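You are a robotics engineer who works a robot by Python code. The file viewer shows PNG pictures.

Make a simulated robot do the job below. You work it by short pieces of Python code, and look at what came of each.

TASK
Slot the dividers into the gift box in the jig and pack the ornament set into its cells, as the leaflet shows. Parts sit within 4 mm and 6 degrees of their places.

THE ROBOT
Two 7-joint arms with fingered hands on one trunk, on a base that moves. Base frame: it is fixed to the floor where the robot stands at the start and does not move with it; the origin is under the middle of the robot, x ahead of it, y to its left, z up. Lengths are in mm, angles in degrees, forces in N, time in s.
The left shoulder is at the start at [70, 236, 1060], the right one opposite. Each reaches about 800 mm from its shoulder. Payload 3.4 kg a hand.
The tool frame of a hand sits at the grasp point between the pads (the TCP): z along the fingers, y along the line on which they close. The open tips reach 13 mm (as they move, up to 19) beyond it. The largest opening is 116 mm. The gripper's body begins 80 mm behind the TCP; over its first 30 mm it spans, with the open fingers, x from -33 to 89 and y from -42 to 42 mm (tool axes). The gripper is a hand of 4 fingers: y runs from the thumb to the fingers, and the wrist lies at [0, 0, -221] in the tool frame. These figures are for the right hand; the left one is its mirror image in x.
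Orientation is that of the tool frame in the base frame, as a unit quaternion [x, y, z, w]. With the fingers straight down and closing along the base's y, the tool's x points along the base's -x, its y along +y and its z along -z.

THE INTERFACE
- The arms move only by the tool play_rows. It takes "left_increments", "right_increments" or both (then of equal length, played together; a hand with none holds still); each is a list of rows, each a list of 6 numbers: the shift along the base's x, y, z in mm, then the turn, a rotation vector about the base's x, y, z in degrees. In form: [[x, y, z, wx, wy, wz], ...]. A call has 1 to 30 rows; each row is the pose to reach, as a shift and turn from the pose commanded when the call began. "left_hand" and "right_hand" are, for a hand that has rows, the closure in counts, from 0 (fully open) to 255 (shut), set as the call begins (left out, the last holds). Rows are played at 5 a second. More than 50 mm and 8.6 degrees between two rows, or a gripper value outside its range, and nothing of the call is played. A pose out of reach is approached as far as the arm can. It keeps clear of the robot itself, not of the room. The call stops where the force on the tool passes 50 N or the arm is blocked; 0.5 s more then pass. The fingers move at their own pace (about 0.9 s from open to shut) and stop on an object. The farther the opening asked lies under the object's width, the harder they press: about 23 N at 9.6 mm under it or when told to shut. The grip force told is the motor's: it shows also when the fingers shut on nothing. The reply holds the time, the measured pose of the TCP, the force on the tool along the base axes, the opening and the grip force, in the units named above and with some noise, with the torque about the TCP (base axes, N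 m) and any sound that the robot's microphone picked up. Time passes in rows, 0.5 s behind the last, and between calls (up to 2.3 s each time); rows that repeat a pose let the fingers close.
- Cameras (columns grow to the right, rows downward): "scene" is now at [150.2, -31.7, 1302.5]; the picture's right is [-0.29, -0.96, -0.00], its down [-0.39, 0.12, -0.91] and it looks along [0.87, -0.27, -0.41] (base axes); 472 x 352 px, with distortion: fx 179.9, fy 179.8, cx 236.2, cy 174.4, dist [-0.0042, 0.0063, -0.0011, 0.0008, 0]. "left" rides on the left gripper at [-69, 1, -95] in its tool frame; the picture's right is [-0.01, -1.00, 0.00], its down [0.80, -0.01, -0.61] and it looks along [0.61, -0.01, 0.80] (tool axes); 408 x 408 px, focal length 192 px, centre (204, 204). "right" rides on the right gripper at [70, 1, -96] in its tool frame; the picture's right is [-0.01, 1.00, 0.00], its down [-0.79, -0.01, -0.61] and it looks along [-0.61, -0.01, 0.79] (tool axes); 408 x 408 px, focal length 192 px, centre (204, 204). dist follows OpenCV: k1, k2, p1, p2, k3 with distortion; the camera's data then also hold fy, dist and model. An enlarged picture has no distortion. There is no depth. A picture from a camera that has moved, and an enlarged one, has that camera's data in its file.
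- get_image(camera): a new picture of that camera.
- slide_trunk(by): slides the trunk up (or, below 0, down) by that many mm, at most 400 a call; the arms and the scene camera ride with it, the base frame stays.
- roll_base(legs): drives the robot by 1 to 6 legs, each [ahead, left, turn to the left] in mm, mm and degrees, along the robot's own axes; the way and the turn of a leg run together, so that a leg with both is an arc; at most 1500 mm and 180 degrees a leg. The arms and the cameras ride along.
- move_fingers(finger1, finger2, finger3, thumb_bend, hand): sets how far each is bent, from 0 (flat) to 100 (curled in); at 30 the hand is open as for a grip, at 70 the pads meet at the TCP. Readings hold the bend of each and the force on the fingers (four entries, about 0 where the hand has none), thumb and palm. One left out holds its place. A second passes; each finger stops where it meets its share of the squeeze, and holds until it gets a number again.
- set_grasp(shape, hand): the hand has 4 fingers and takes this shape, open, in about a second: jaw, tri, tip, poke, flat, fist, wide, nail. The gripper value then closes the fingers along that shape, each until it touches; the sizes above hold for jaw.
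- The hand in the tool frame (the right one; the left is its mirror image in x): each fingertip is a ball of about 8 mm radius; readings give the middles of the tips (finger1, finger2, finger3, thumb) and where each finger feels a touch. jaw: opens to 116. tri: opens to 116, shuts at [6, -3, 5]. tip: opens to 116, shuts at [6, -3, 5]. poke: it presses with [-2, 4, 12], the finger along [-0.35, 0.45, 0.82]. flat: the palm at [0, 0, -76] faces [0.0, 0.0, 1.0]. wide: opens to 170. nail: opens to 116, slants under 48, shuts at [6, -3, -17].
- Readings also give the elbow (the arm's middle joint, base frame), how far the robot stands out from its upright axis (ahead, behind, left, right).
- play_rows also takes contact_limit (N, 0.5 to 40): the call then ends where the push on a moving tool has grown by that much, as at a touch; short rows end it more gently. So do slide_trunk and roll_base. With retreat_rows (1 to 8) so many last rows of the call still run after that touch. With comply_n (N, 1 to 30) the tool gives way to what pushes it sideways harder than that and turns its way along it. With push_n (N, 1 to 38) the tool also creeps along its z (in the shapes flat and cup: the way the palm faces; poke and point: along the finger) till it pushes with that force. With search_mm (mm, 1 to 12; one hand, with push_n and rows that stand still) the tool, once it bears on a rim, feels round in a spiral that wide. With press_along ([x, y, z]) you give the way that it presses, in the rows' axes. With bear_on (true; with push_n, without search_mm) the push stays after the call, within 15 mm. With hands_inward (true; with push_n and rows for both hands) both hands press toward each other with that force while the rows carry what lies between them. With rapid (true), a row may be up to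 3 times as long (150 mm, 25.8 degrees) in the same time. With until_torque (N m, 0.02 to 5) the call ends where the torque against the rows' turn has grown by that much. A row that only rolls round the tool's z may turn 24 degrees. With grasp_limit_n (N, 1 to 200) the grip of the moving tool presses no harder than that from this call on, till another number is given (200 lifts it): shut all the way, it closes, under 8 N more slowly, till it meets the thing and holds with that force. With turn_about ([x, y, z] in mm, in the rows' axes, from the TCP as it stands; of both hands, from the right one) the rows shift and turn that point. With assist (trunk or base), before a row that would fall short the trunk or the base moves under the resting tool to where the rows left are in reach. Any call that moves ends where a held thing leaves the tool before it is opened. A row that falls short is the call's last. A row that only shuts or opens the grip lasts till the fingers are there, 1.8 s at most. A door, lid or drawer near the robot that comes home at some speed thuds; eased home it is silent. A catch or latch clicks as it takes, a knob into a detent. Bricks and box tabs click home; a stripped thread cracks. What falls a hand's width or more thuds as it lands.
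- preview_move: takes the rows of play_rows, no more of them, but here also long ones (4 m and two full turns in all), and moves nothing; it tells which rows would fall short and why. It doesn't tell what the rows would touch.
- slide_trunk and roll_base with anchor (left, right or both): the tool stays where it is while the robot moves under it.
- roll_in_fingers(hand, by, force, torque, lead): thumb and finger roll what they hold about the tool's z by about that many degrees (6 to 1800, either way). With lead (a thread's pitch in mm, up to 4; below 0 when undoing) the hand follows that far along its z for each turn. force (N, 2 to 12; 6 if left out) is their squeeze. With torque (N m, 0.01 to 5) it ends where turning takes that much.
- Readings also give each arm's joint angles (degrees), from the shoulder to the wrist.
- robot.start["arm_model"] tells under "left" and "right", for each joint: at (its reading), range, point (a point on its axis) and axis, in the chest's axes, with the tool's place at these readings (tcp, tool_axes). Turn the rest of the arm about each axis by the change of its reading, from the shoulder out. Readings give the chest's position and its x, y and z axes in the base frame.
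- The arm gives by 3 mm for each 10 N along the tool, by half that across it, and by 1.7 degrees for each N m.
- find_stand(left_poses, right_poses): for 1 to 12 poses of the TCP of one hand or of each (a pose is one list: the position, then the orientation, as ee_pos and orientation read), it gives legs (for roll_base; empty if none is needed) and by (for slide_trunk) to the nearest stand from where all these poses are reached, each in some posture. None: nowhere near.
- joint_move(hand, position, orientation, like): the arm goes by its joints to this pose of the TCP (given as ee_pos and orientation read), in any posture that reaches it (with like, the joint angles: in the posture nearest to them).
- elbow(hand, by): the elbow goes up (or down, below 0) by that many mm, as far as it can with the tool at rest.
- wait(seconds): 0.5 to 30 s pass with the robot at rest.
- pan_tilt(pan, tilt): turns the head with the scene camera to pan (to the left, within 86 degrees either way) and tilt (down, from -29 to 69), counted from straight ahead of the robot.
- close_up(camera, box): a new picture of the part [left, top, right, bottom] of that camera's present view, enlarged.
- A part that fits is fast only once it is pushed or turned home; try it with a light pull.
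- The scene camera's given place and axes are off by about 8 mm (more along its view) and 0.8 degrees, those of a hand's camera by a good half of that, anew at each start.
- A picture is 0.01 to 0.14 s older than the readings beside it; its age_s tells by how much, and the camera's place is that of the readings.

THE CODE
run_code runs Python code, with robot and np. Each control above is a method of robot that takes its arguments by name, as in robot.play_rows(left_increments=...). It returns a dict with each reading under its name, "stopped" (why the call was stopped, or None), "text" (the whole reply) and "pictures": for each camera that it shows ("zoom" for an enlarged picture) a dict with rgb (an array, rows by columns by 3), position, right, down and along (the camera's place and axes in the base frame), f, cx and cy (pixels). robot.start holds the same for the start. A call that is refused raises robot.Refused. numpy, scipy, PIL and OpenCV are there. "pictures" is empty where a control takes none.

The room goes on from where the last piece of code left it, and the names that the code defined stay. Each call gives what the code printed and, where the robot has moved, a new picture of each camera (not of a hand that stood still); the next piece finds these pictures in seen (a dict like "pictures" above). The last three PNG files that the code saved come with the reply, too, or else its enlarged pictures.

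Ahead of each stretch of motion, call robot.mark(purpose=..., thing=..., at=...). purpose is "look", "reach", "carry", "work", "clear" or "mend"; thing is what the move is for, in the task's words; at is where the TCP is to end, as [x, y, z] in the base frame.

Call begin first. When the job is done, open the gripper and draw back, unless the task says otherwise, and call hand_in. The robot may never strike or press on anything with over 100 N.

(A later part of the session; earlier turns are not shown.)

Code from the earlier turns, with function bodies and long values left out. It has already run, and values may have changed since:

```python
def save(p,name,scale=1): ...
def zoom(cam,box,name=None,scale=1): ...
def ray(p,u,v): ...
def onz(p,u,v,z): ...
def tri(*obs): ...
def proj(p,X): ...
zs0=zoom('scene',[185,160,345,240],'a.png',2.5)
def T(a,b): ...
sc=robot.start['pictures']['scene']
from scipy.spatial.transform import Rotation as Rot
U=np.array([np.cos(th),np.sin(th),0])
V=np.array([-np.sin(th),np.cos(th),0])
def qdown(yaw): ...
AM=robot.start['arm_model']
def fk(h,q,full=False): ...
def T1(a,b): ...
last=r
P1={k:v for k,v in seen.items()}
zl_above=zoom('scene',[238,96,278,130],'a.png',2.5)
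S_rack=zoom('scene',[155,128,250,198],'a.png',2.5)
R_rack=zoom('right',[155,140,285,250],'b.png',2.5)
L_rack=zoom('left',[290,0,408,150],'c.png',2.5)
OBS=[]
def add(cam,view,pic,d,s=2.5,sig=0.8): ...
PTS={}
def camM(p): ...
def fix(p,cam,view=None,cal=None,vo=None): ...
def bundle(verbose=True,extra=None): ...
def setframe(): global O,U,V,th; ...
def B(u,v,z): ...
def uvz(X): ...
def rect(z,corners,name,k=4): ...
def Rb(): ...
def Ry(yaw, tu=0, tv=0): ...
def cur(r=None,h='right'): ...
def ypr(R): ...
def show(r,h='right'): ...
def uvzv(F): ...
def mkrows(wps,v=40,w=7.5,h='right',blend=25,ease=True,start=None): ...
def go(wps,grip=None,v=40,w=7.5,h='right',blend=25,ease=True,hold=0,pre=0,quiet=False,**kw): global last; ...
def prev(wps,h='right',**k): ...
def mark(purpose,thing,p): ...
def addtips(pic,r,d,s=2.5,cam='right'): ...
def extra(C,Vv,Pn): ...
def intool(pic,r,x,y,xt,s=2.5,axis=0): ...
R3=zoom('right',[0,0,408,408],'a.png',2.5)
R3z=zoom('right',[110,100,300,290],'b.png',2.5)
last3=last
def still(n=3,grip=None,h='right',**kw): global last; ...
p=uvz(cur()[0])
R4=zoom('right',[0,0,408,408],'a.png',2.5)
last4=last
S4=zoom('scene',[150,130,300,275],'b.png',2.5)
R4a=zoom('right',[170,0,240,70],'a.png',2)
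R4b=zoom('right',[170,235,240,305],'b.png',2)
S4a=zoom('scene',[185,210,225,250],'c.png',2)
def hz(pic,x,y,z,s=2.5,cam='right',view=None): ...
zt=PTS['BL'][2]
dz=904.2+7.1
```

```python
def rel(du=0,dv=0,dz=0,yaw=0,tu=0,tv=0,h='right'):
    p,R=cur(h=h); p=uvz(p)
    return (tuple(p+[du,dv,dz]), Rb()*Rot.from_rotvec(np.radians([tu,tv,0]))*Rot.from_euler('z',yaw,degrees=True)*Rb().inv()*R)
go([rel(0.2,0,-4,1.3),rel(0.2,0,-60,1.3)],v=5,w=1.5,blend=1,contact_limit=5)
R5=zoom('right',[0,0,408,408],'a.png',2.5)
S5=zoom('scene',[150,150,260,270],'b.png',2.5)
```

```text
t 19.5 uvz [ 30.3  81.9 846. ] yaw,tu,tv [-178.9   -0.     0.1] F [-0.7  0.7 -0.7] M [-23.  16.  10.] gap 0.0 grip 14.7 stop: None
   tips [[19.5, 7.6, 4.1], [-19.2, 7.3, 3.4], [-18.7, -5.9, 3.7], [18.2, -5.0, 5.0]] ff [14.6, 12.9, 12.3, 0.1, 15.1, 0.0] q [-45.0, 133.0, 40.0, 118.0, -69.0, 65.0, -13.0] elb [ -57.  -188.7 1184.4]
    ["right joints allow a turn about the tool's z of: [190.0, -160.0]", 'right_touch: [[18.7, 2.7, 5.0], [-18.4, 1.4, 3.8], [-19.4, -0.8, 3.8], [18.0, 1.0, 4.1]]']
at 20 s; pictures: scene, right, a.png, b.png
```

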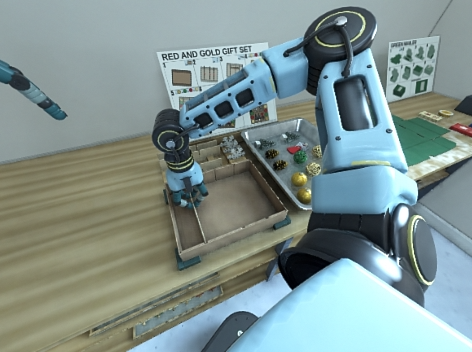

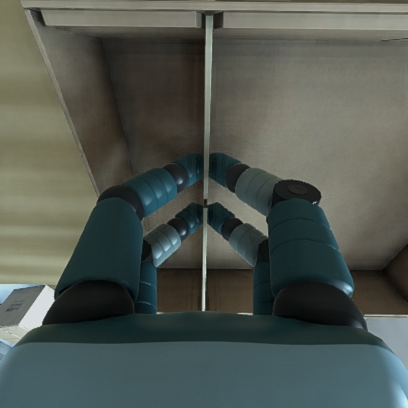

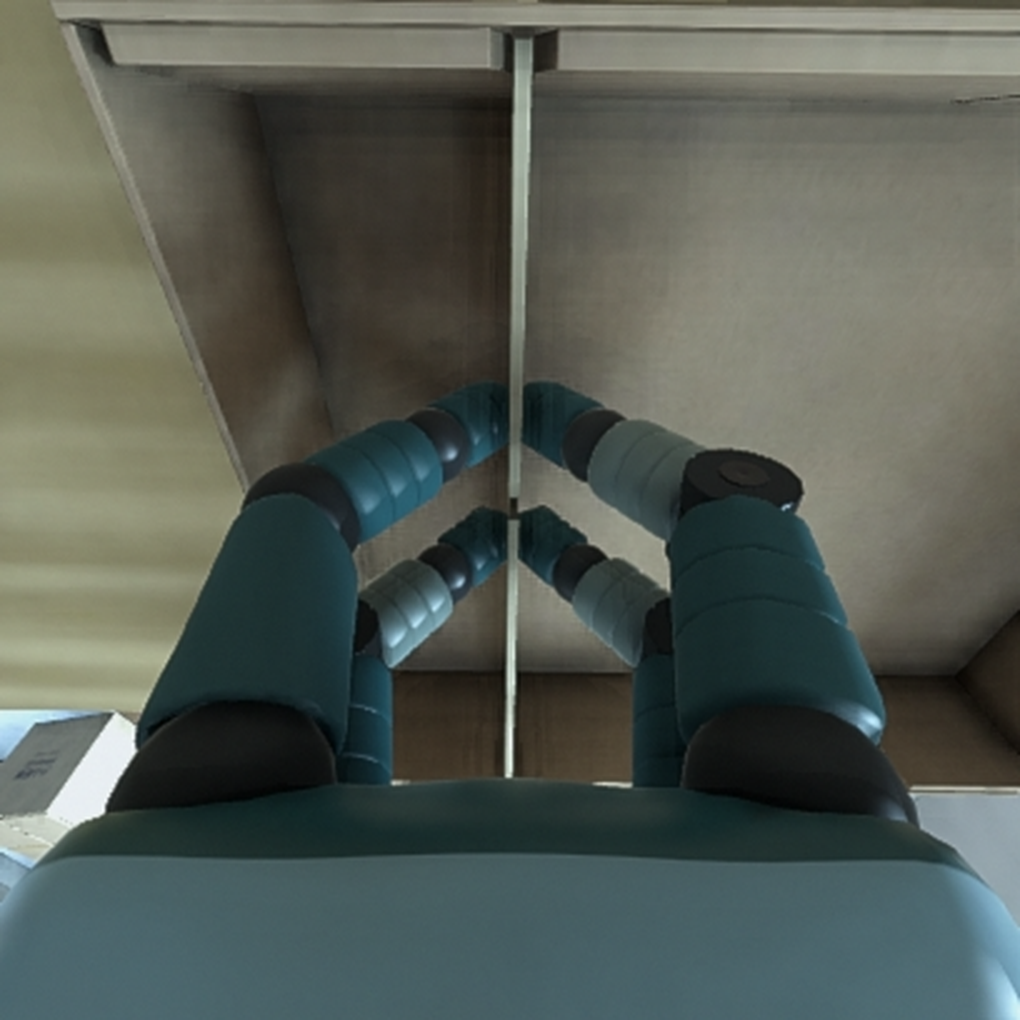

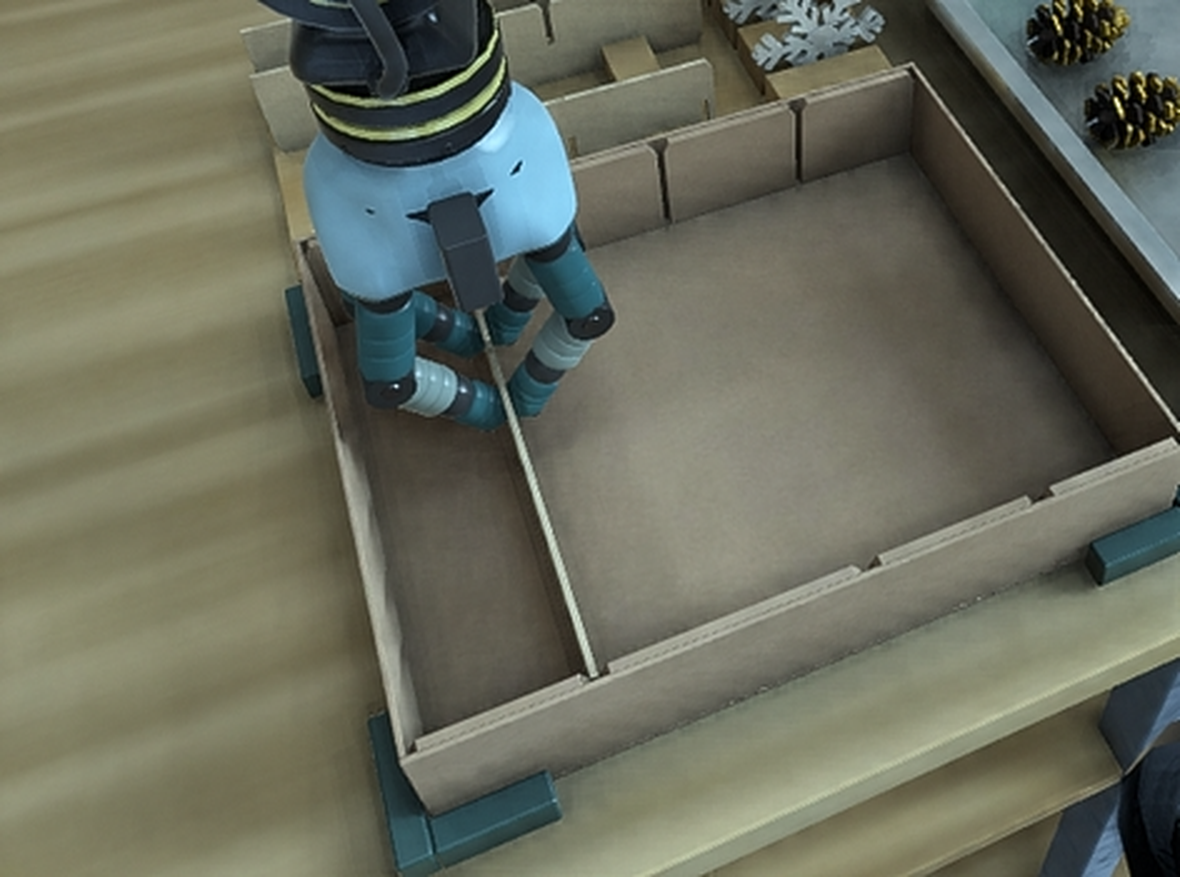

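```python
add('right','r5',R5,dict(BL=(53,5)),sig=0.7)
mark('work','first long divider',(30.3,81.9,843))
go([rel(0,0,-6)],v=1.5,ease=False,contact_limit=4)
```

```text
t 20.8 uvz [ 30.7  82.1 845.9] yaw,tu,tv [-178.9    0.    -0. ] F [-0.3 -0.5  0.3] M [  6. -29.  20.] gap 0.0 grip 14.8 stop: stopped in row 4 (right hand): the force on the tool changed by as much as was asked; the commanded pose now lies on the row's line, as far along as the tool got
   tips [[19.5, 7.6, 4.1], [-19.2, 6.4, 4.3], [-18.7, -5.9, 3.7], [18.2, -5.0, 5.0]] ff [15.3, 13.7, 13.5, 0.1, 15.3, 0.1] q [-45.0, 133.0, 40.0, 118.0, -69.0, 65.0, -13.0] elb [ -57.  -188.7 1184.4]
    ["right joints allow a turn about the tool's z of: [190.0, -160.0]", "stopped in row 4 (right hand): the force on the tool changed by as much as was asked; the commanded pose now lies on the row's line, as far along as the tool got", 'right_touch: [[18.9, 2.1, 4.3], [-18.2, 0.9, 4.8], [-19.1, -0.9, 4.3], [19.5, -0.7, 4.4]]']
at 21 s; pictures: scene
```

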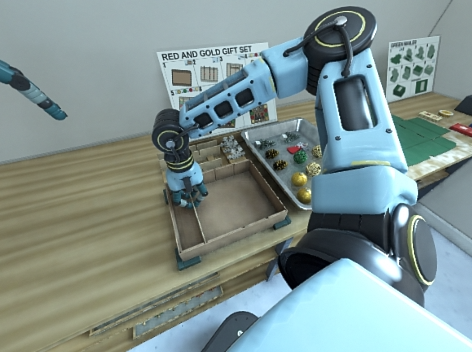

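```python
a,e=tri((fix(sc,'scene','s0'),216.4,126.1),(fix(P1['scene'],'scene','s1'),157,52)); print('TL',uvz(a),e)
a,e=tri((fix(zs0,'scene','s0'),715/2.5,212/2.5),(fix(zl_above,'scene','s1'),1083/2.5,643/2.5)); print('BR',uvz(a),e)
# line of left edge seen from right cam r1 and scene s1
def plane_of_line(p,a,b):
    o,d1=ray(p,*a); _,d2=ray(p,*b); n=np.cross(d1,d2); return o,n/np.linalg.norm(n)
o1,n1=plane_of_line(fix(R_rack,'right','r1'),(513/2.5,817/2.5),(482/2.5,1015/2.5))
o2,n2=plane_of_line(fix(S_rack,'scene','s1'),(341/2.5,190/2.5),(270/2.5,3/2.5))
d=np.cross(n1,n2); print(uvzv(d/np.linalg.norm(d)*100))
a,e=tri((fix(R_rack,'right','r1'),546/2.5,793/2.5),(fix(S_rack,'scene','s1'),319/2.5,229/2.5)); print('stand corner',uvz(a),e)
# a point higher on the sheet
for v0 in (50,):
    o,d=ray(fix(P1['scene'],'scene','s1'),157,52); t=(v0-uvz(o)[1])/(d@V); print(uvz(o+t*d))
print(intool(R4,last4,302,520,19),intool(R4,last4,735,505,19),intool(R3,last3,265,520,19),intool(R4,last4,803,490,19))
```

```text
TL [ 425.    48.2 1119.7] [0.5, 0.5]
BR [ 296.8 -370.8  853.5] [0.1, 0.1]
[-60.8  -7.4 -79.1]
stand corner [285.9  59.  848.4] [1.0, 1.0]
[ 386.2   50.  1127.6]
[ 19.  -35.8 -36.4] [ 19.   38.8 -32.7] [ 19.  -43.8 -34.6] [ 19.   52.7 -28.2]
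at 21 s; pictures: none, as the robot has not moved
```

```python
mark('reach','second long divider',(228,5.5,846))
p=uvz(cur()[0])
go([((p[0],p[1],888),None),((215,12,895),Ry(92)),((228,5.5,880),Ry(90)),((228,5.5,846.3),None)],grip=229,pre=1,v=30,w=9,blend=12)
R6=zoom('right',[0,0,408,408],'a.png',2.5); last6=last
S6=zoom('scene',[150,130,300,275],'b.png',2.5)
```

```text
Traceback (most recent call last):
  File "code28", line 4, in <module>
    go([((p[0],p[1],888),None),((215,12,895),Ry(92)),((228,5.5,880),Ry(90)),((228,5.5,846.3),None)],grip=229,pre=1,v=30,w=9,blend=12)
    ~~^^^^^^^^^^^^^^^^^^^^^^^^^^^^^^^^^^^^^^^^^^^^^^^^^^^^^^^^^^^^^^^^^^^^^^^^^^^^^^^^^^^^^^^^^^^^^^^^^^^^^^^^^^^^^^^^^^^^^^^^^^^^^^^
  File "code17", line 46, in go
    last=robot.play_rows(**a,**kw)
Refused: row 5 steps farther than a row can; nothing moved
at 21 s; pictures: scene
```

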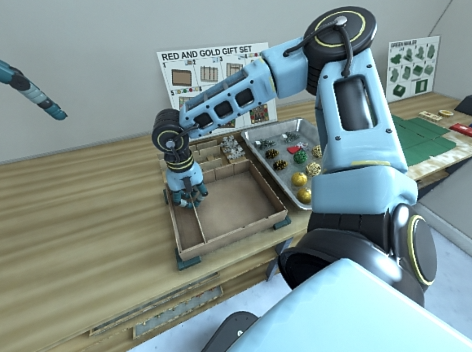

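```python
go([((p[0],p[1],888),None),((215,12,895),Ry(92)),((228,5.5,880),Ry(90)),((228,5.5,846.3),None)],grip=229,pre=1,v=30,w=8.3,blend=12)
R6=zoom('right',[0,0,408,408],'a.png',2.5); last6=last
S6=zoom('scene',[150,130,300,275],'b.png',2.5)
```

```text
t 25.4 uvz [228.4   5.3 844.5] yaw,tu,tv [90.2 -0.1  0.4] F [0.6 0.3 1.2] M [-16. -23.  30.] gap 12.7 grip 0.1 stop: None
   tips [[19.1, 13.4, 4.0], [-18.6, 13.7, 3.8], [-18.7, -14.3, 4.1], [19.1, -14.0, 5.7]] ff [0.0, 0.0, 0.0, 0.1, 0.0, 0.0] q [-58.0, 142.0, 32.0, 68.0, -51.0, 69.0, 34.0] elb [ -25.2 -143.7 1160.8]
    ["right joints allow a turn about the tool's z of: [140.0, -210.0]"]
at 25 s; pictures: scene, right, a.png, b.png
```

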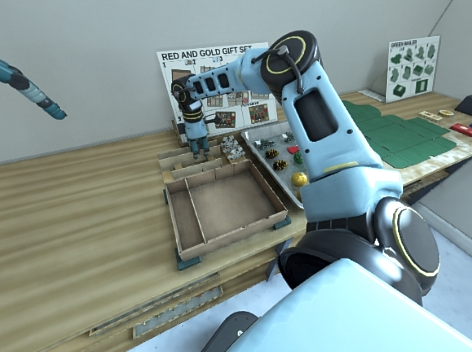

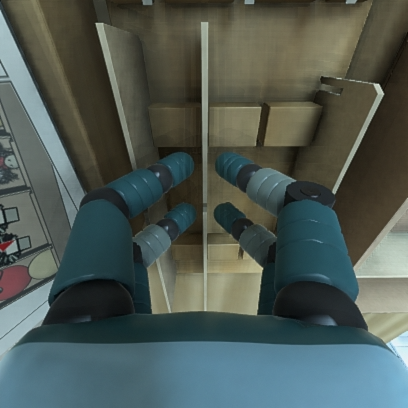

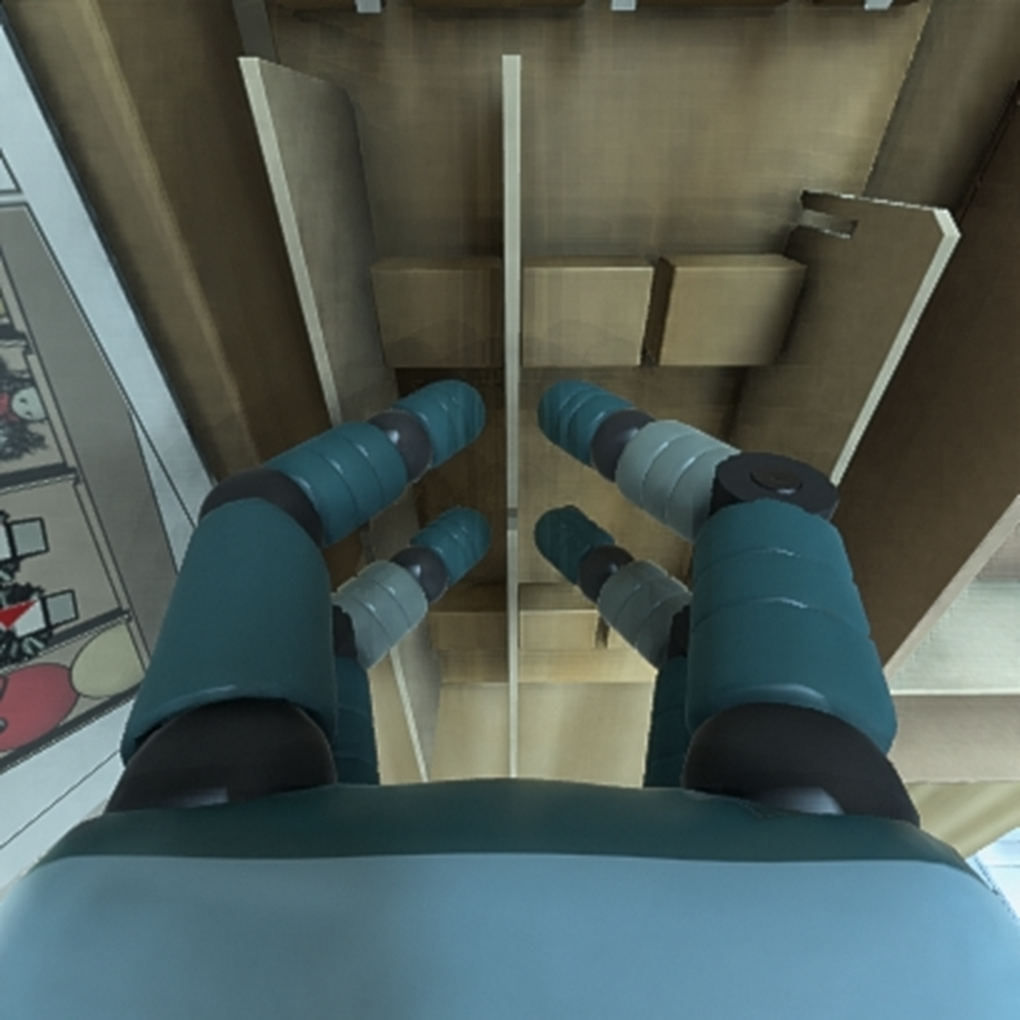

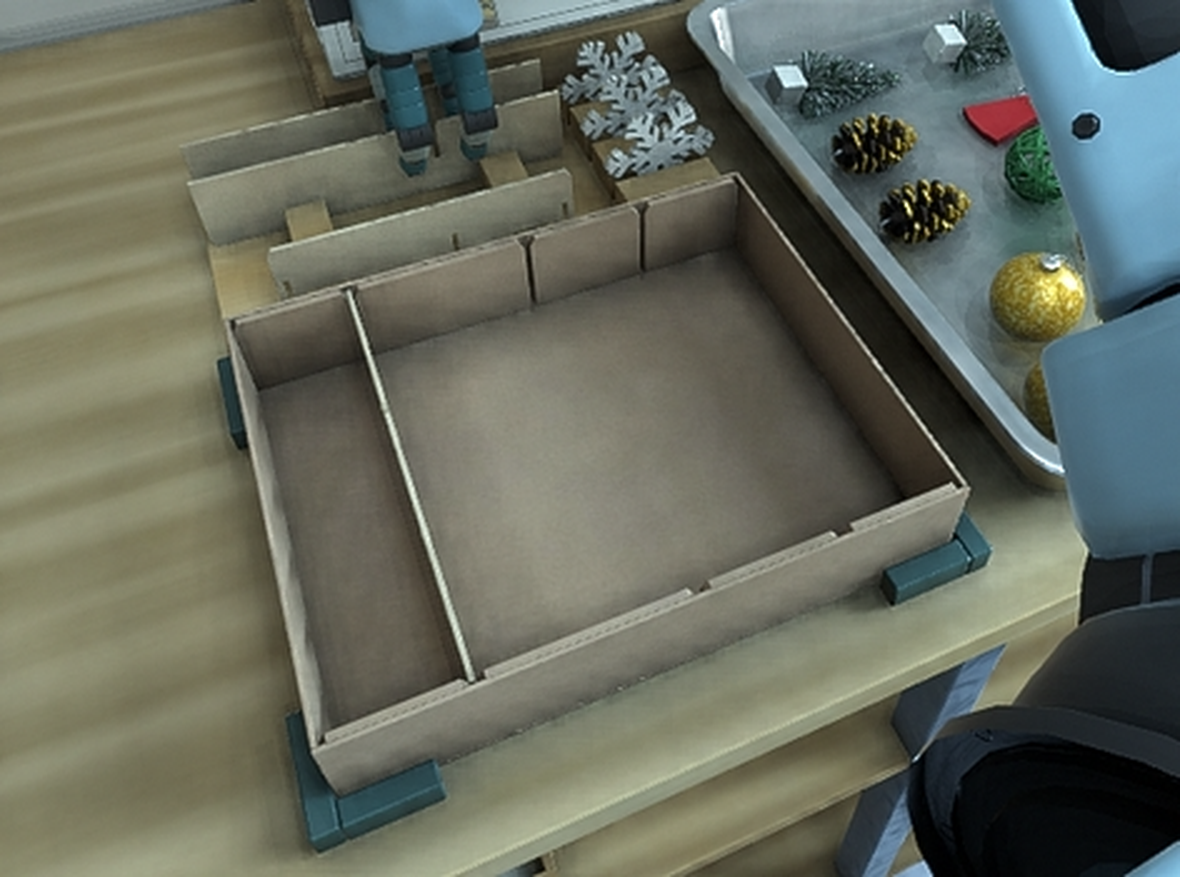

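```python
add('right','r6',R6,dict(D3R=(248,58),D2R=(511,56),CR=(952,237)),sig=0.6)
still(1,255,grasp_limit_n=15)
p=uvz(cur()[0]); zg=p[2]
mark('carry','second long divider',(31,-13.5,zg))
go([((p[0],p[1],898),None),((220,5,922),Ry(94)),((31,-13.5,922),Ry(180.8)),((31,-13.5,zg+59),None)],v=30,w=8.3,blend=15)
R7=zoom('right',[0,0,408,408],'a.png',2.5); last7=last
R7a=zoom('right',[170,0,240,70],'b.png',2)
R7b=zoom('right',[170,235,240,305],'c.png',2)
```

```text
t 26.7 uvz [228.5   5.  844.4] yaw,tu,tv [90.2 -0.1  0.4] F [ 0.  -0.1  0. ] M [-2. 10. 30.] gap 0.0 grip 15.2 stop: None
   tips [[19.6, 7.3, 3.5], [-19.3, 6.7, 3.7], [-18.6, -6.5, 4.3], [19.1, -5.5, 4.0]] ff [10.7, 9.9, 9.2, 0.0, 11.0, 0.0] q [-58.0, 142.0, 32.0, 68.0, -51.0, 69.0, 34.0] elb [ -25.2 -143.7 1160.8]
    ["right joints allow a turn about the tool's z of: [140.0, -210.0]", 'right_mean force: [-0.08, -0.36, 0.13]', 'right_touch: [[18.2, 1.8, 4.1], [-17.5, 1.1, 4.6], [-19.7, -1.0, 4.3], [19.5, -0.8, 4.3]]']
t 30.4 uvz [ 31.2 -13.2 903.8] yaw,tu,tv [-179.4    0.5    0.3] F [-0.5  0.6 -0.7] M [-26. -25.   0.] gap 0.0 grip 15.3 stop: None
   tips [[19.6, 7.3, 3.5], [-19.2, 5.8, 4.5], [-19.3, -5.1, 3.1], [18.1, -5.2, 3.8]] ff [14.7, 13.1, 12.8, 0.0, 15.0, 0.1] q [-23.0, 110.0, 30.0, 125.0, -71.0, 84.0, -23.0] elb [-114.2 -286.2 1149.7]
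    ["right joints allow a turn about the tool's z of: [210.0, -150.0]", 'right_touch: [[19.5, 2.2, 4.3], [-17.6, 1.0, 3.1], [-19.5, -1.1, 4.4], [17.8, 0.2, 3.9]]']
at 30 s; pictures: scene, right, a.png, b.png, c.png
```

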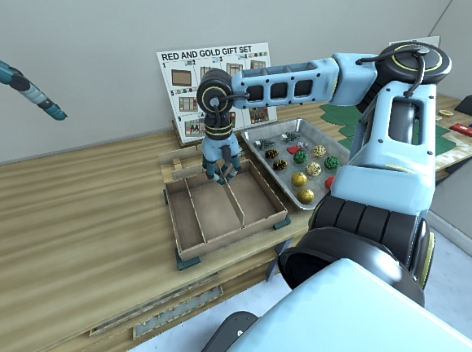

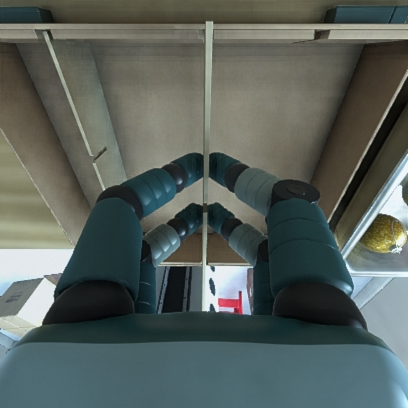

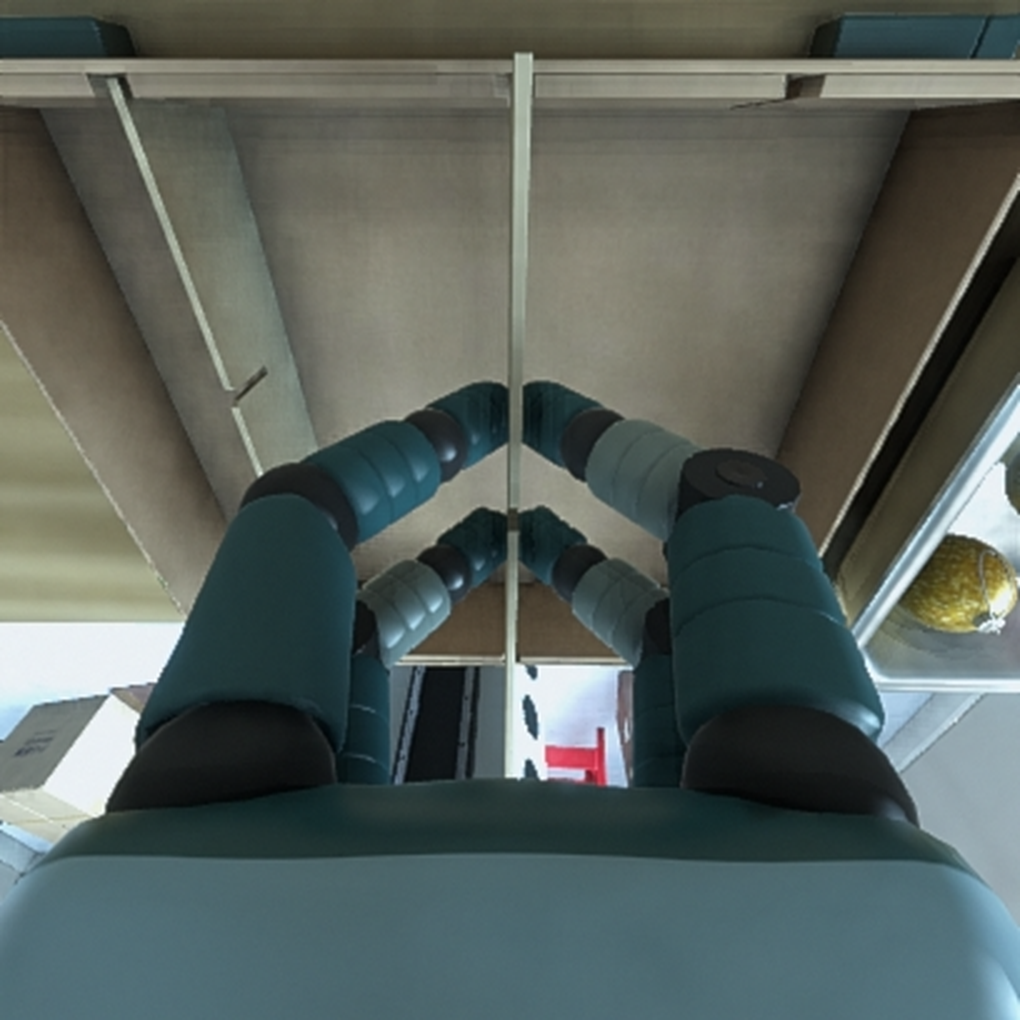

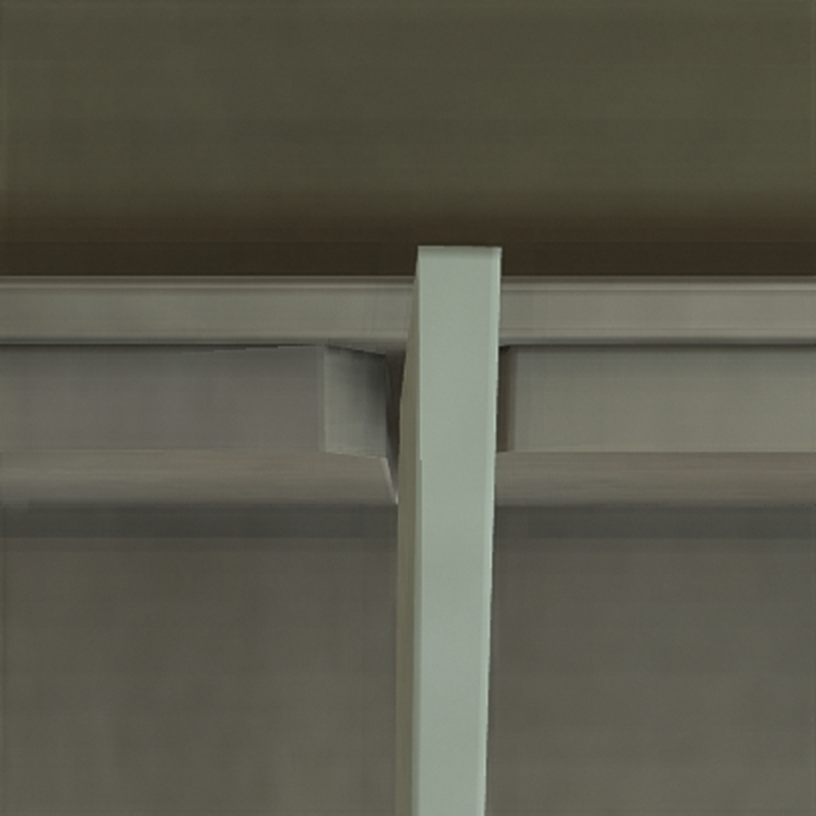

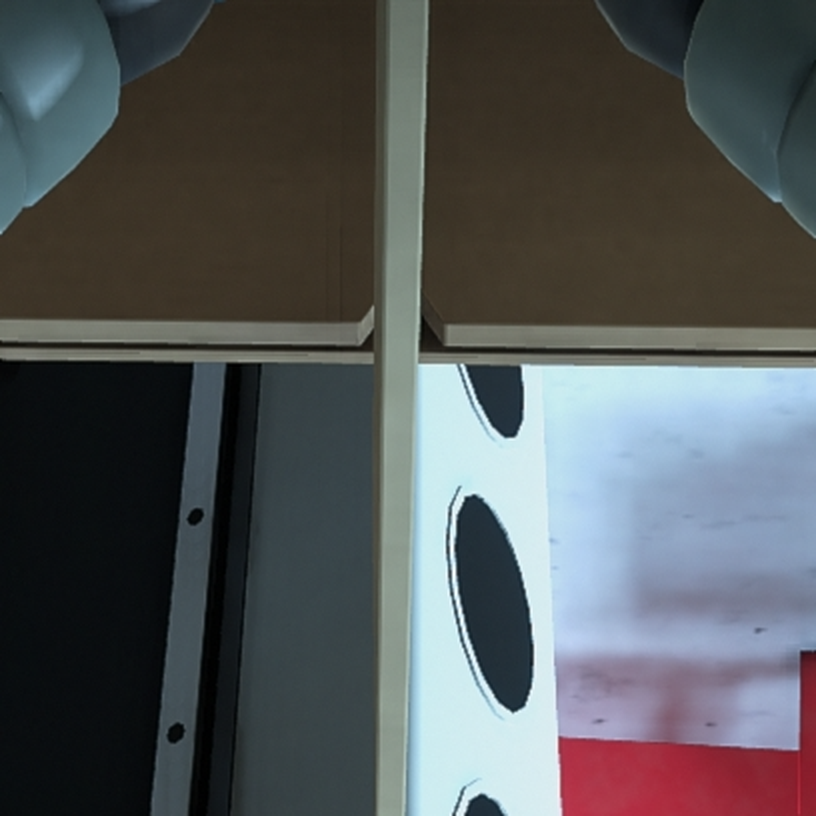

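```python
dz=903.8+853.8-844.4
print('back slot',hz(R7a,324,450,zt-1,2),hz(R7a,515,450,zt-1,2),'inner',hz(R7a,300,343,zt,2))
print('front slot',hz(R7b,359,322,zt-1,2),hz(R7b,444,324,zt-1,2))
print('div',hz(R7a,459,246,dz,2),hz(R7b,407,5,dz,2),hz(R7b,394,810,dz,2),'bottom edge',hz(R7a,398,520,dz-50,2),hz(R7b,376,100,dz-50,2))
S7=zoom('scene',[195,150,275,240],'a.png',2.5)
```

```text
back slot [108.6  -7.8 854.1] [108.6 -17.3 854.1] inner [112.5  -6.7 855.1]
front slot [-106.9   -7.3  854.1] [-107.1  -16.5  854.1]
div [109.9 -14.  913.2] [  6.2 -12.8 913.2] [-90.8 -12.  913.2] bottom edge [105.6 -11.6 863.2] [-60.   -9.6 863.2]
at 30 s; pictures: a.png
```

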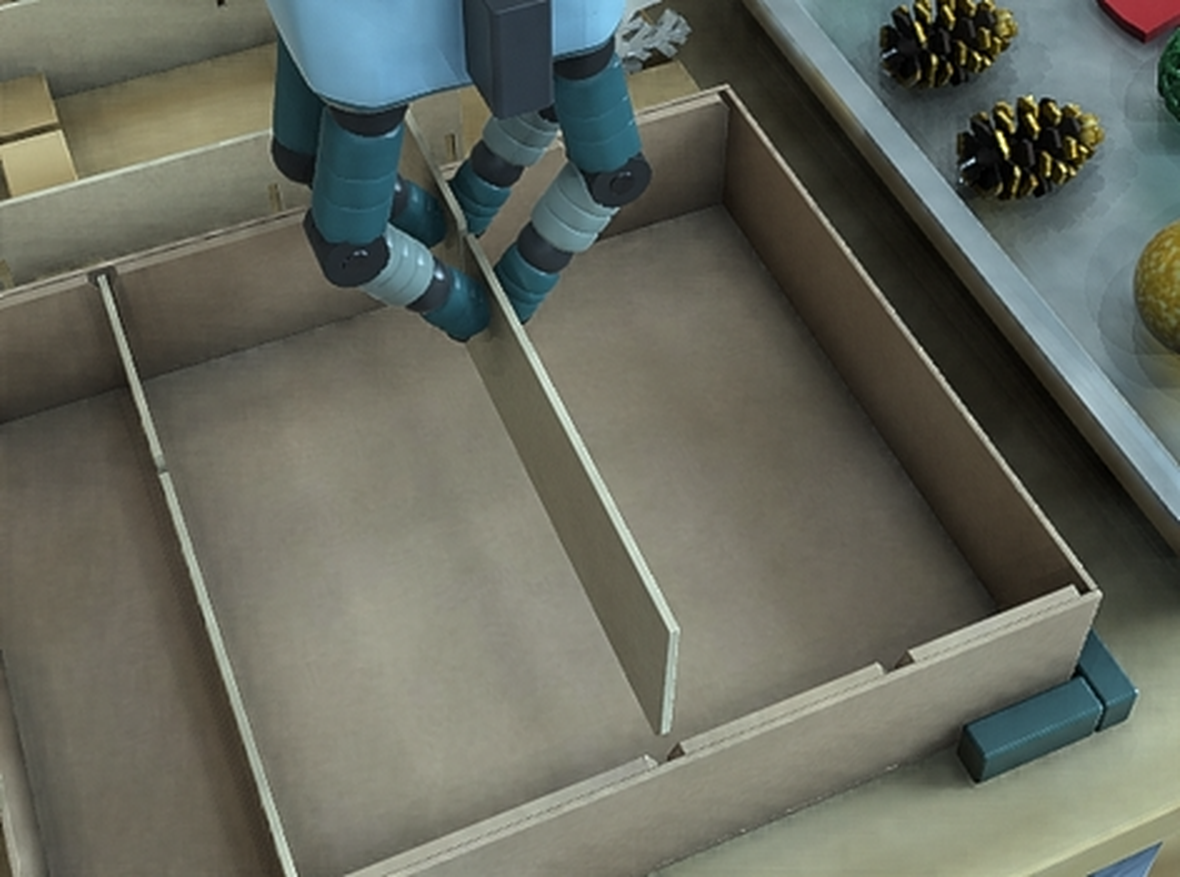

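```python
mark('work','second long divider',(32.7,-13,844))
a=dict(yaw=0.45,tu=-0.8,tv=-0.3)
go([rel(1.5,0.3,-4,**a),rel(1.5,0.3,-64,**a)],v=5,w=1.5,blend=1,contact_limit=4)
R8=zoom('right',[0,0,408,408],'a.png',2.5)
S8=zoom('scene',[195,150,275,240],'b.png',2.5)
```

```text
t 34.1 uvz [ 32.  -14.8 843.6] yaw,tu,tv [-178.6   -0.4   -0.3] F [-0.3 -0.5  1.7] M [-20. -55. -20.] gap 0.0 grip 15.1 stop: stopped in row 15 (right hand): the force on the tool changed by as much as was asked; the commanded pose now lies on the row's line, as far along as the tool got
   tips [[19.6, 7.3, 3.5], [-19.2, 5.8, 4.5], [-19.1, -6.3, 3.8], [18.1, -5.2, 3.8]] ff [15.3, 13.0, 13.0, 0.0, 15.2, 0.0] q [-31.0, 111.0, 26.0, 126.0, -79.0, 75.0, -22.0] elb [ -99.9 -272.8 1142.4]
    ["right joints allow a turn about the tool's z of: [210.0, -150.0]", "stopped in row 15 (right hand): the force on the tool changed by as much as was asked; the commanded pose now lies on the row's line, as far along as the tool got", 'right_touch: [[18.5, 1.5, 4.1], [-18.4, 0.9, 4.3], [-19.0, -1.1, 3.6], [18.9, -0.5, 3.6]]']
at 34 s; pictures: scene, right, a.png, b.png
```

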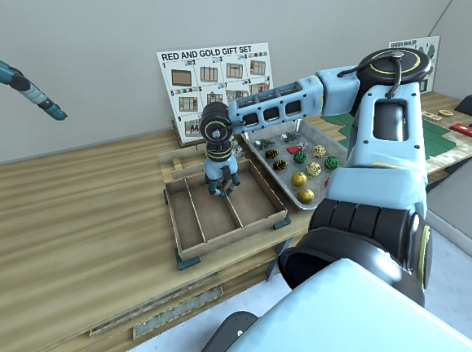

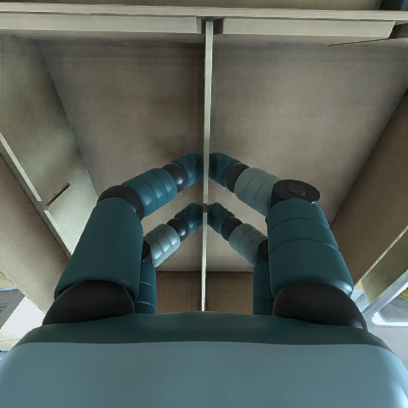

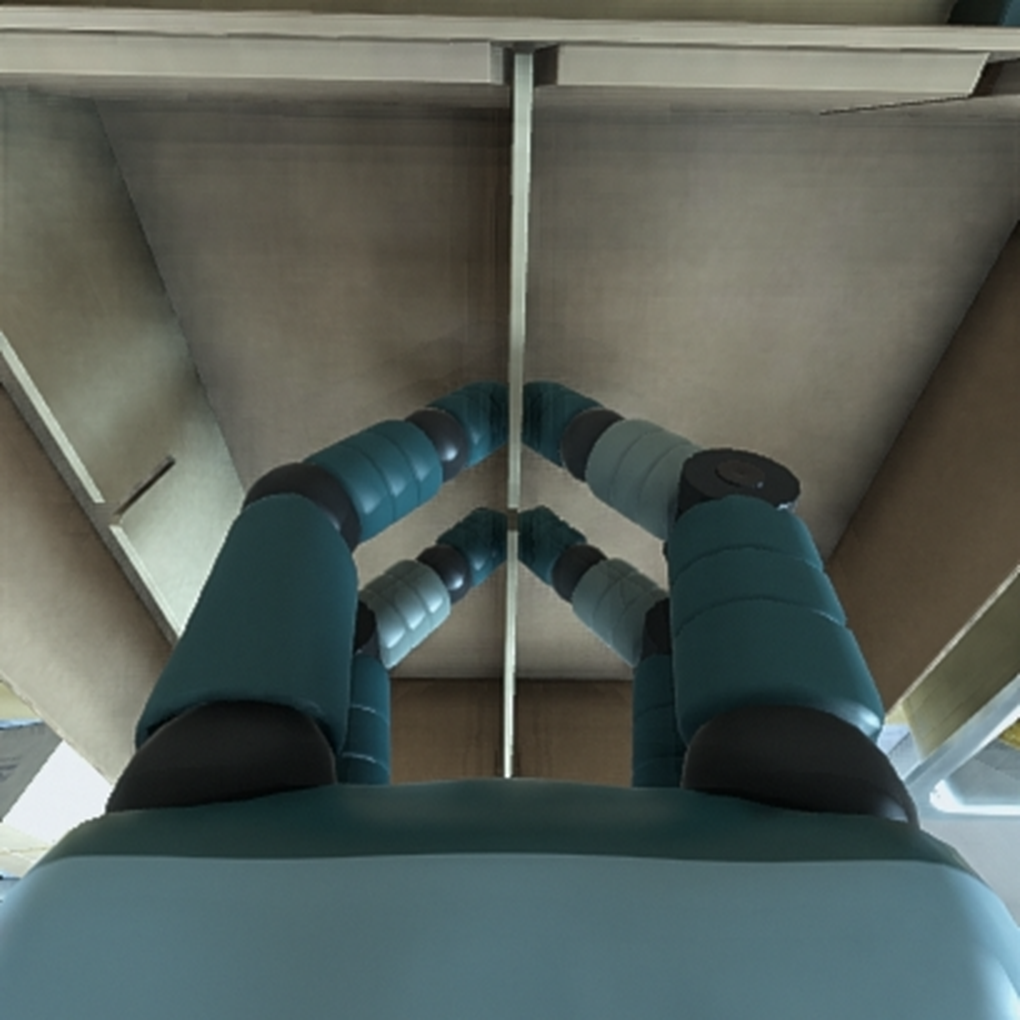

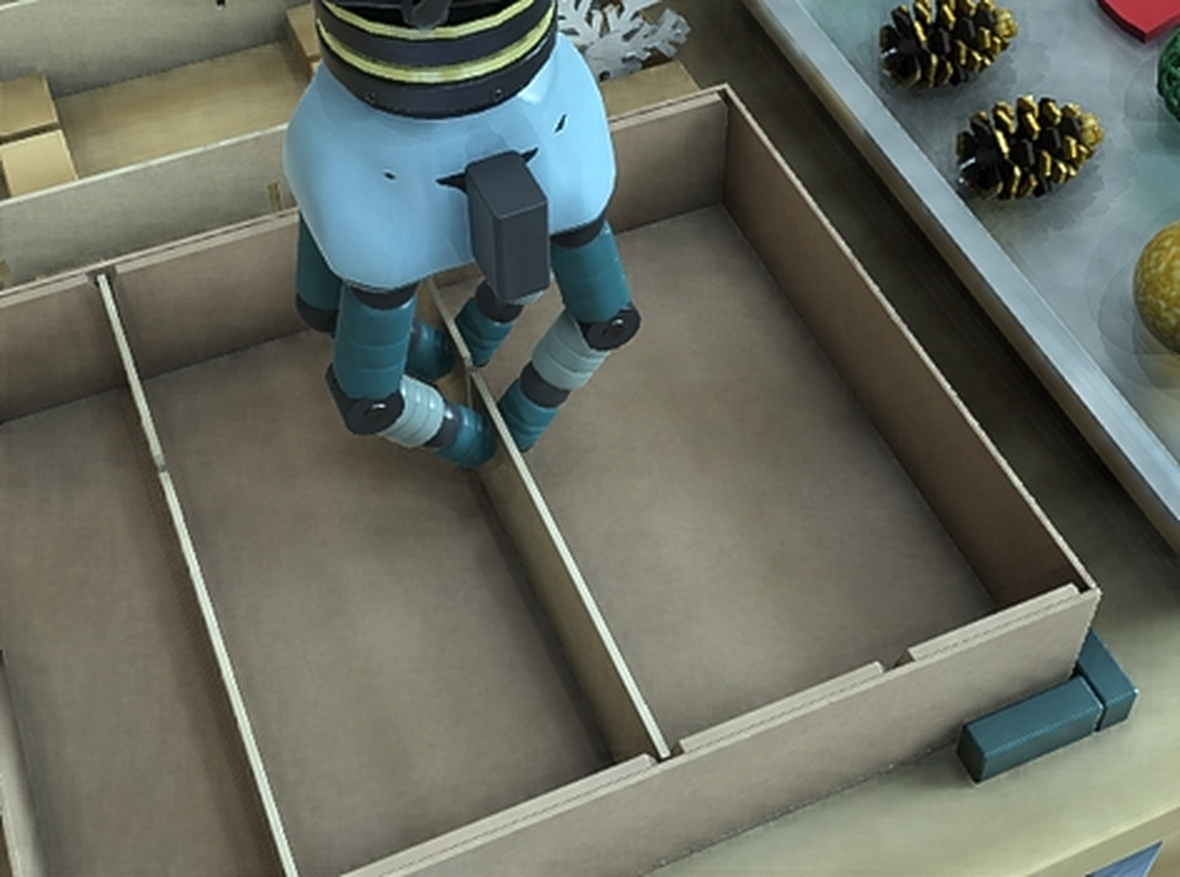

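```python
print([ (uvz(a),e) for a,e in [tri((fix(R3,'right','r3'),649/2.5,253/2.5),(fix(R6,'right','r6'),805/2.5,263/2.5)), tri((fix(L_rack,'left','l1'),685/2.5,288/2.5),(fix(S6,'scene'),285/2.5,207/2.5)), tri((fix(L_rack,'left','l1'),756/2.5,343/2.5),(fix(S6,'scene'),322/2.5,200/2.5))]])
p=uvz(cur()[0])
wp=[((p[0],p[1],888),None),((250,97,900),Ry(92,12)),((264.3,97,885),Ry(90,12)),((264.3,97,845),None)]
prev(wp,v=30,w=8.3)
prev([((-60,-80.6,905),Ry(181,0,12)),((-60,-80.6,845),None)])
```

```text
[(array([159.9, -42.1, 818.1]), [0.4, 0.4]), (array([226.4, 101.2, 819.4]), [1.1, 1.1]), (array([225.1,  78.4, 820.1]), [0.7, 0.7])]
right hand would fall short: row 14, 15, 16 (row 14: joint 1, 2 at its end (1 is at the shoulder); short by 20.0 mm and 3.0 degrees; another posture of the arm reaches the last pose; with assist the robot looks for a place from which the rows are in reach)
right fingertips at the last pose, as now bent (base frame): [[1174.0, -193.0, 836.0], [1183.0, -157.0, 844.0], [1194.0, -159.0, 844.0], [1186.0, -195.0, 836.0]]
every row is in reach
right fingertips at the last pose, as now bent (base frame): [[849.0, -301.0, 836.0], [813.0, -293.0, 844.0], [815.0, -282.0, 844.0], [851.0, -289.0, 836.0]]
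at 34 s; pictures: scene
```

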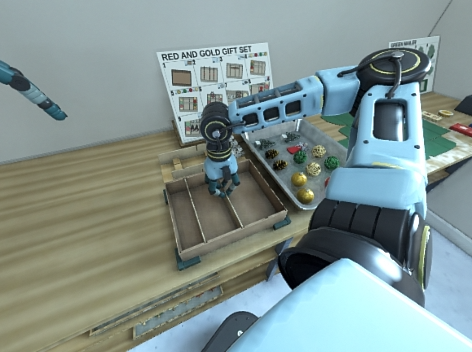

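```python
LIM=np.array(AM['right']['range'])
def chest(r=None,dz=0,turn=0,shift=(0,0)):
    r=r or last
    c=np.array(r['chest position'],float)+[0,0,dz]+U*shift[0]+V*shift[1]; A=np.array(r['chest axes']).T
    return c,Rot.from_euler('z',turn,degrees=True).as_matrix()@A
def ik(p,R,q0,h='right',iters=150,**ck):
    c,A=chest(**ck); pt=A.T@(B(*p)-c); Rt=A.T@R.as_matrix(); q=np.array(q0,float); mid=LIM.mean(1); half=(LIM[:,1]-LIM[:,0])/2
    for it in range(iters):
        t,Rm,Pp,Ax=fk(h,q,True)
        e=np.concatenate([(pt-t)/300,Rot.from_matrix(Rt@Rm.T).as_rotvec()])
        J=np.vstack([np.cross(Ax,t-Pp).T/300,Ax.T])
        Jp=J.T@np.linalg.inv(J@J.T+1e-4*np.eye(6))
        m=half-np.abs(q-mid); g=-np.sign(q-mid)*np.exp(-m/12)
        dq=np.degrees(Jp@e)+(np.eye(7)-Jp@J)@g*(6 if it<iters-15 else 0)
        dq*=min(1,12/max(np.abs(dq).max(),1e-9)); q=np.clip(q+dq,LIM[:,0],LIM[:,1])
    t,Rm,Pp,_=fk(h,q,True); err=np.linalg.norm(pt-t)+5*np.degrees(Rot.from_matrix(Rt@Rm.T).magnitude())
    return q,err,(half-np.abs(q-mid)).min(),uvz(c+A@Pp[3])
qA=[-31,111,26,126,-79,75,-22]; qB=[125,50,-125,100,-60,75,10]
tests=[('D3',(264,97,845),Ry(90,12)),('D3up',(264,97,920),Ry(90,12)),('D3place',(-60,-80,845),Ry(181,0,12)),('cross',(156,30,845),Ry(90)),('crossP',(29,0,845),Ry(90)),
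 ('ballLF',(-80,111,835),Ry(180)),('ballLB',(80,111,835),Ry(180)),('ballRF',(-80,-111,835),Ry(180)),('ballRFup',(-80,-111,910),Ry(180)),('gold',(-75,-250,830),Ry(90)),('red',(-75,-420,830),Ry(90)),('straw',(75,-420,830),Ry(90)),('flake',(245,-120,860),Ry(90)),('tree',(195,-380,830),Ry(90)),('tree up',(195,-380,920),Ry(90))]
for dz in (0,120,220):
    print('trunk',dz)
    for n,p_,R_ in tests:
        o=[]
        for q0 in (qA,qB):
            q,e,m,el=ik(p_,R_,q0,iters=60,dz=dz); o.append('%-38s e%5.0f m%4.0f'%(np.round(q).astype(int).tolist(),e,m))
        print('  %-9s'%n,' | '.join(o))
```

```text
trunk 0
  D3        [-66, 147, 40, 47, -38, 69, 27]        e   98 m   0 | [100, 32, -114, 44, -60, 76, 32]       e    0 m  33
  D3up      [-66, 147, 52, 42, -47, 81, 29]        e   67 m   0 | [107, 30, -114, 41, -58, 85, 31]       e    0 m  30
  D3place   [-39, 76, 44, 138, -84, 105, -26]      e    0 m   6 | [112, 100, -110, 138, -81, 99, -27]    e    0 m   6
  cross     [-51, 134, 36, 91, -62, 68, 51]        e    0 m  13 | [111, 55, -117, 91, -78, 80, 56]       e    0 m  30
  crossP    [-30, 117, 24, 126, -75, 70, 70]       e    0 m  18 | [117, 76, -117, 126, -86, 85, 73]      e    0 m  18
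  ballLF    [-50, 137, 50, 135, -75, 63, 13]       e    0 m   9 | [116, 49, -116, 135, -82, 74, 15]      e    0 m   9
  ballLB    [-55, 140, 45, 103, -67, 66, -18]      e    0 m   7 | [110, 48, -115, 103, -79, 77, -15]     e    0 m  32
  ballRF    [-53, 56, 58, 144, -99, 108, -33]      e   76 m   0 | [103, 119, -102, 144, -93, 95, -32]    e   82 m   0
  ballRFup  [-53, 66, 78, 144, -78, 114, -26]      e   46 m   0 | [103, 114, -81, 144, -75, 105, -29]    e   49 m   0
  gold      [-59, 37, 75, 138, -104, 111, 20]      e    0 m   4 | [92, 140, -93, 138, -92, 90, 23]       e    0 m   6
  red       [-58, 38, 85, 106, -111, 111, -14]     e    0 m   4 | [95, 140, -92, 106, -93, 92, -10]      e    0 m   7
  straw     [-42, 66, 64, 77, -112, 104, -11]      e    0 m  11 | [115, 110, -105, 77, -100, 96, -8]     e    0 m  19
  flake     [-53, 131, 26, 63, -52, 73, 19]        e    0 m  13 | [109, 60, -116, 63, -77, 86, 25]       e    0 m  29
  tree      [-48, 110, 12, 43, -52, 76, -16]       e    0 m  18 | [106, 79, -116, 43, -81, 86, -12]      e    0 m  29
  tree up   [-39, 112, 18, 39, -62, 90, -16]       e    0 m  25 | [121, 75, -117, 39, -88, 98, -14]      e    0 m  17
trunk 120
  D3        [-66, 147, 28, 49, -24, 54, 19]        e  234 m   0 | [85, 27, -113, 34, -59, 66, 25]        e    0 m  32
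  D3up      [-66, 147, 35, 48, -32, 63, 24]        e  140 m   0 | [95, 32, -114, 43, -61, 72, 31]        e    0 m  33
  D3place   [-37, 75, 16, 132, -103, 89, -31]      e    0 m  12 | [92, 94, -117, 132, -97, 77, -28]      e    0 m  12
  cross     [-65, 141, 29, 86, -61, 50, 50]        e    0 m   1 | [95, 53, -117, 86, -85, 67, 57]        e    0 m  30
  crossP    [-51, 126, 21, 121, -87, 49, 77]       e    0 m  15 | [96, 72, -118, 121, -101, 70, 75]      e    0 m  23
  ballLF    [-66, 147, 40, 129, -97, 49, 24]       e    0 m   0 | [95, 46, -121, 129, -105, 67, 20]      e    0 m  15
  ballLB    [-66, 147, 36, 98, -71, 48, -16]       e   20 m   0 | [94, 45, -117, 98, -91, 66, -13]       e    0 m  30
  ballRF    [-50, 46, 29, 144, -129, 96, -43]      e    3 m   0 | [87, 110, -120, 144, -117, 71, -26]    e    3 m   0
  ballRFup  [-52, 51, 46, 144, -112, 104, -37]     e   68 m   0 | [99, 118, -112, 144, -104, 87, -32]    e   74 m   0
  gold      [-51, 25, 52, 131, -128, 100, 10]      e    0 m  13 | [86, 132, -116, 131, -108, 67, 27]     e    0 m  13
  red       [-47, 31, 68, 100, -125, 99, -20]      e    0 m  16 | [95, 137, -113, 100, -98, 71, -10]     e    0 m  10
  straw     [-31, 60, 44, 71, -117, 90, -14]       e    0 m  25 | [117, 108, -130, 71, -93, 74, -9]      e    0 m  17
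  flake     [-66, 139, 14, 59, -35, 56, 11]        e   25 m   0 | [92, 57, -115, 59, -76, 71, 23]        e    0 m  32
  tree      [41, 63, -22, 30, -119, 84, -20]       e    0 m  28 | [79, 69, -116, 30, -59, 69, -20]       e    0 m  28
  tree up   [44, 72, -24, 42, -115, 94, -14]       e    0 m  21 | [100, 78, -116, 42, -77, 81, -13]      e    0 m  31
trunk 220
  D3        [-66, 147, 23, 49, -14, 44, 12]        e  378 m   0 | [69, 13, -115, 6, -47, 64, 11]         e   29 m   4
  D3up      [-66, 147, 27, 49, -21, 51, 18]        e  269 m   0 | [81, 24, -113, 28, -58, 66, 22]        e    0 m  26
  D3place   [-62, 123, 6, 120, -90, 34, -22]       e    0 m   4 | [73, 82, -117, 120, -104, 59, -26]     e    0 m  24
  cross     [-66, 147, 20, 78, -49, 35, 44]        e  169 m   0 | [81, 45, -117, 74, -87, 56, 54]        e    0 m  30
  crossP    [-66, 145, 14, 110, -89, 26, 85]       e   26 m   0 | [80, 64, -118, 109, -109, 57, 77]      e    0 m  29
  ballLF    [-66, 147, 32, 120, -112, 38, 35]      e  197 m   0 | [78, 41, -122, 116, -119, 60, 20]      e    0 m  25
  ballLB    [-66, 147, 30, 91, -72, 35, -15]       e  207 m   0 | [80, 38, -117, 86, -97, 56, -14]       e    0 m  30
  ballRF    [-50, 61, 8, 130, -136, 71, -33]       e    0 m  14 | [66, 91, -119, 130, -130, 51, -13]     e    0 m  14
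  ballRFup  [-50, 46, 24, 141, -133, 92, -43]      e    0 m   3 | [81, 105, -120, 141, -121, 65, -23]    e    0 m   3
  gold      [-48, 24, 38, 118, -138, 85, 7]        e    0 m  18 | [81, 114, -132, 118, -115, 45, 38]     e    0 m  15
  red       [-42, 29, 56, 88, -130, 84, -24]       e    0 m  24 | [106, 130, -134, 88, -101, 58, -11]    e    0 m  13
  straw     [-17, 57, 24, 55, -118, 76, -19]       e    0 m  39 | [70, 86, -126, 55, -51, 46, -22]       e    0 m  21
  flake     [-66, 145, 6, 54, -16, 45, 2]          e  231 m   0 | [77, 47, -115, 42, -69, 61, 16]        e    0 m  32
  tree      [50, 51, -19, 6, -131, 71, -31]        e   47 m   4 | [62, 58, -135, 19, -21, 58, -31]       e   45 m  12
  tree up   [43, 62, -22, 27, -120, 82, -21]       e    0 m  25 | [76, 67, -116, 27, -56, 69, -22]       e    0 m  25
at 34 s; pictures: none, as the robot has not moved
```

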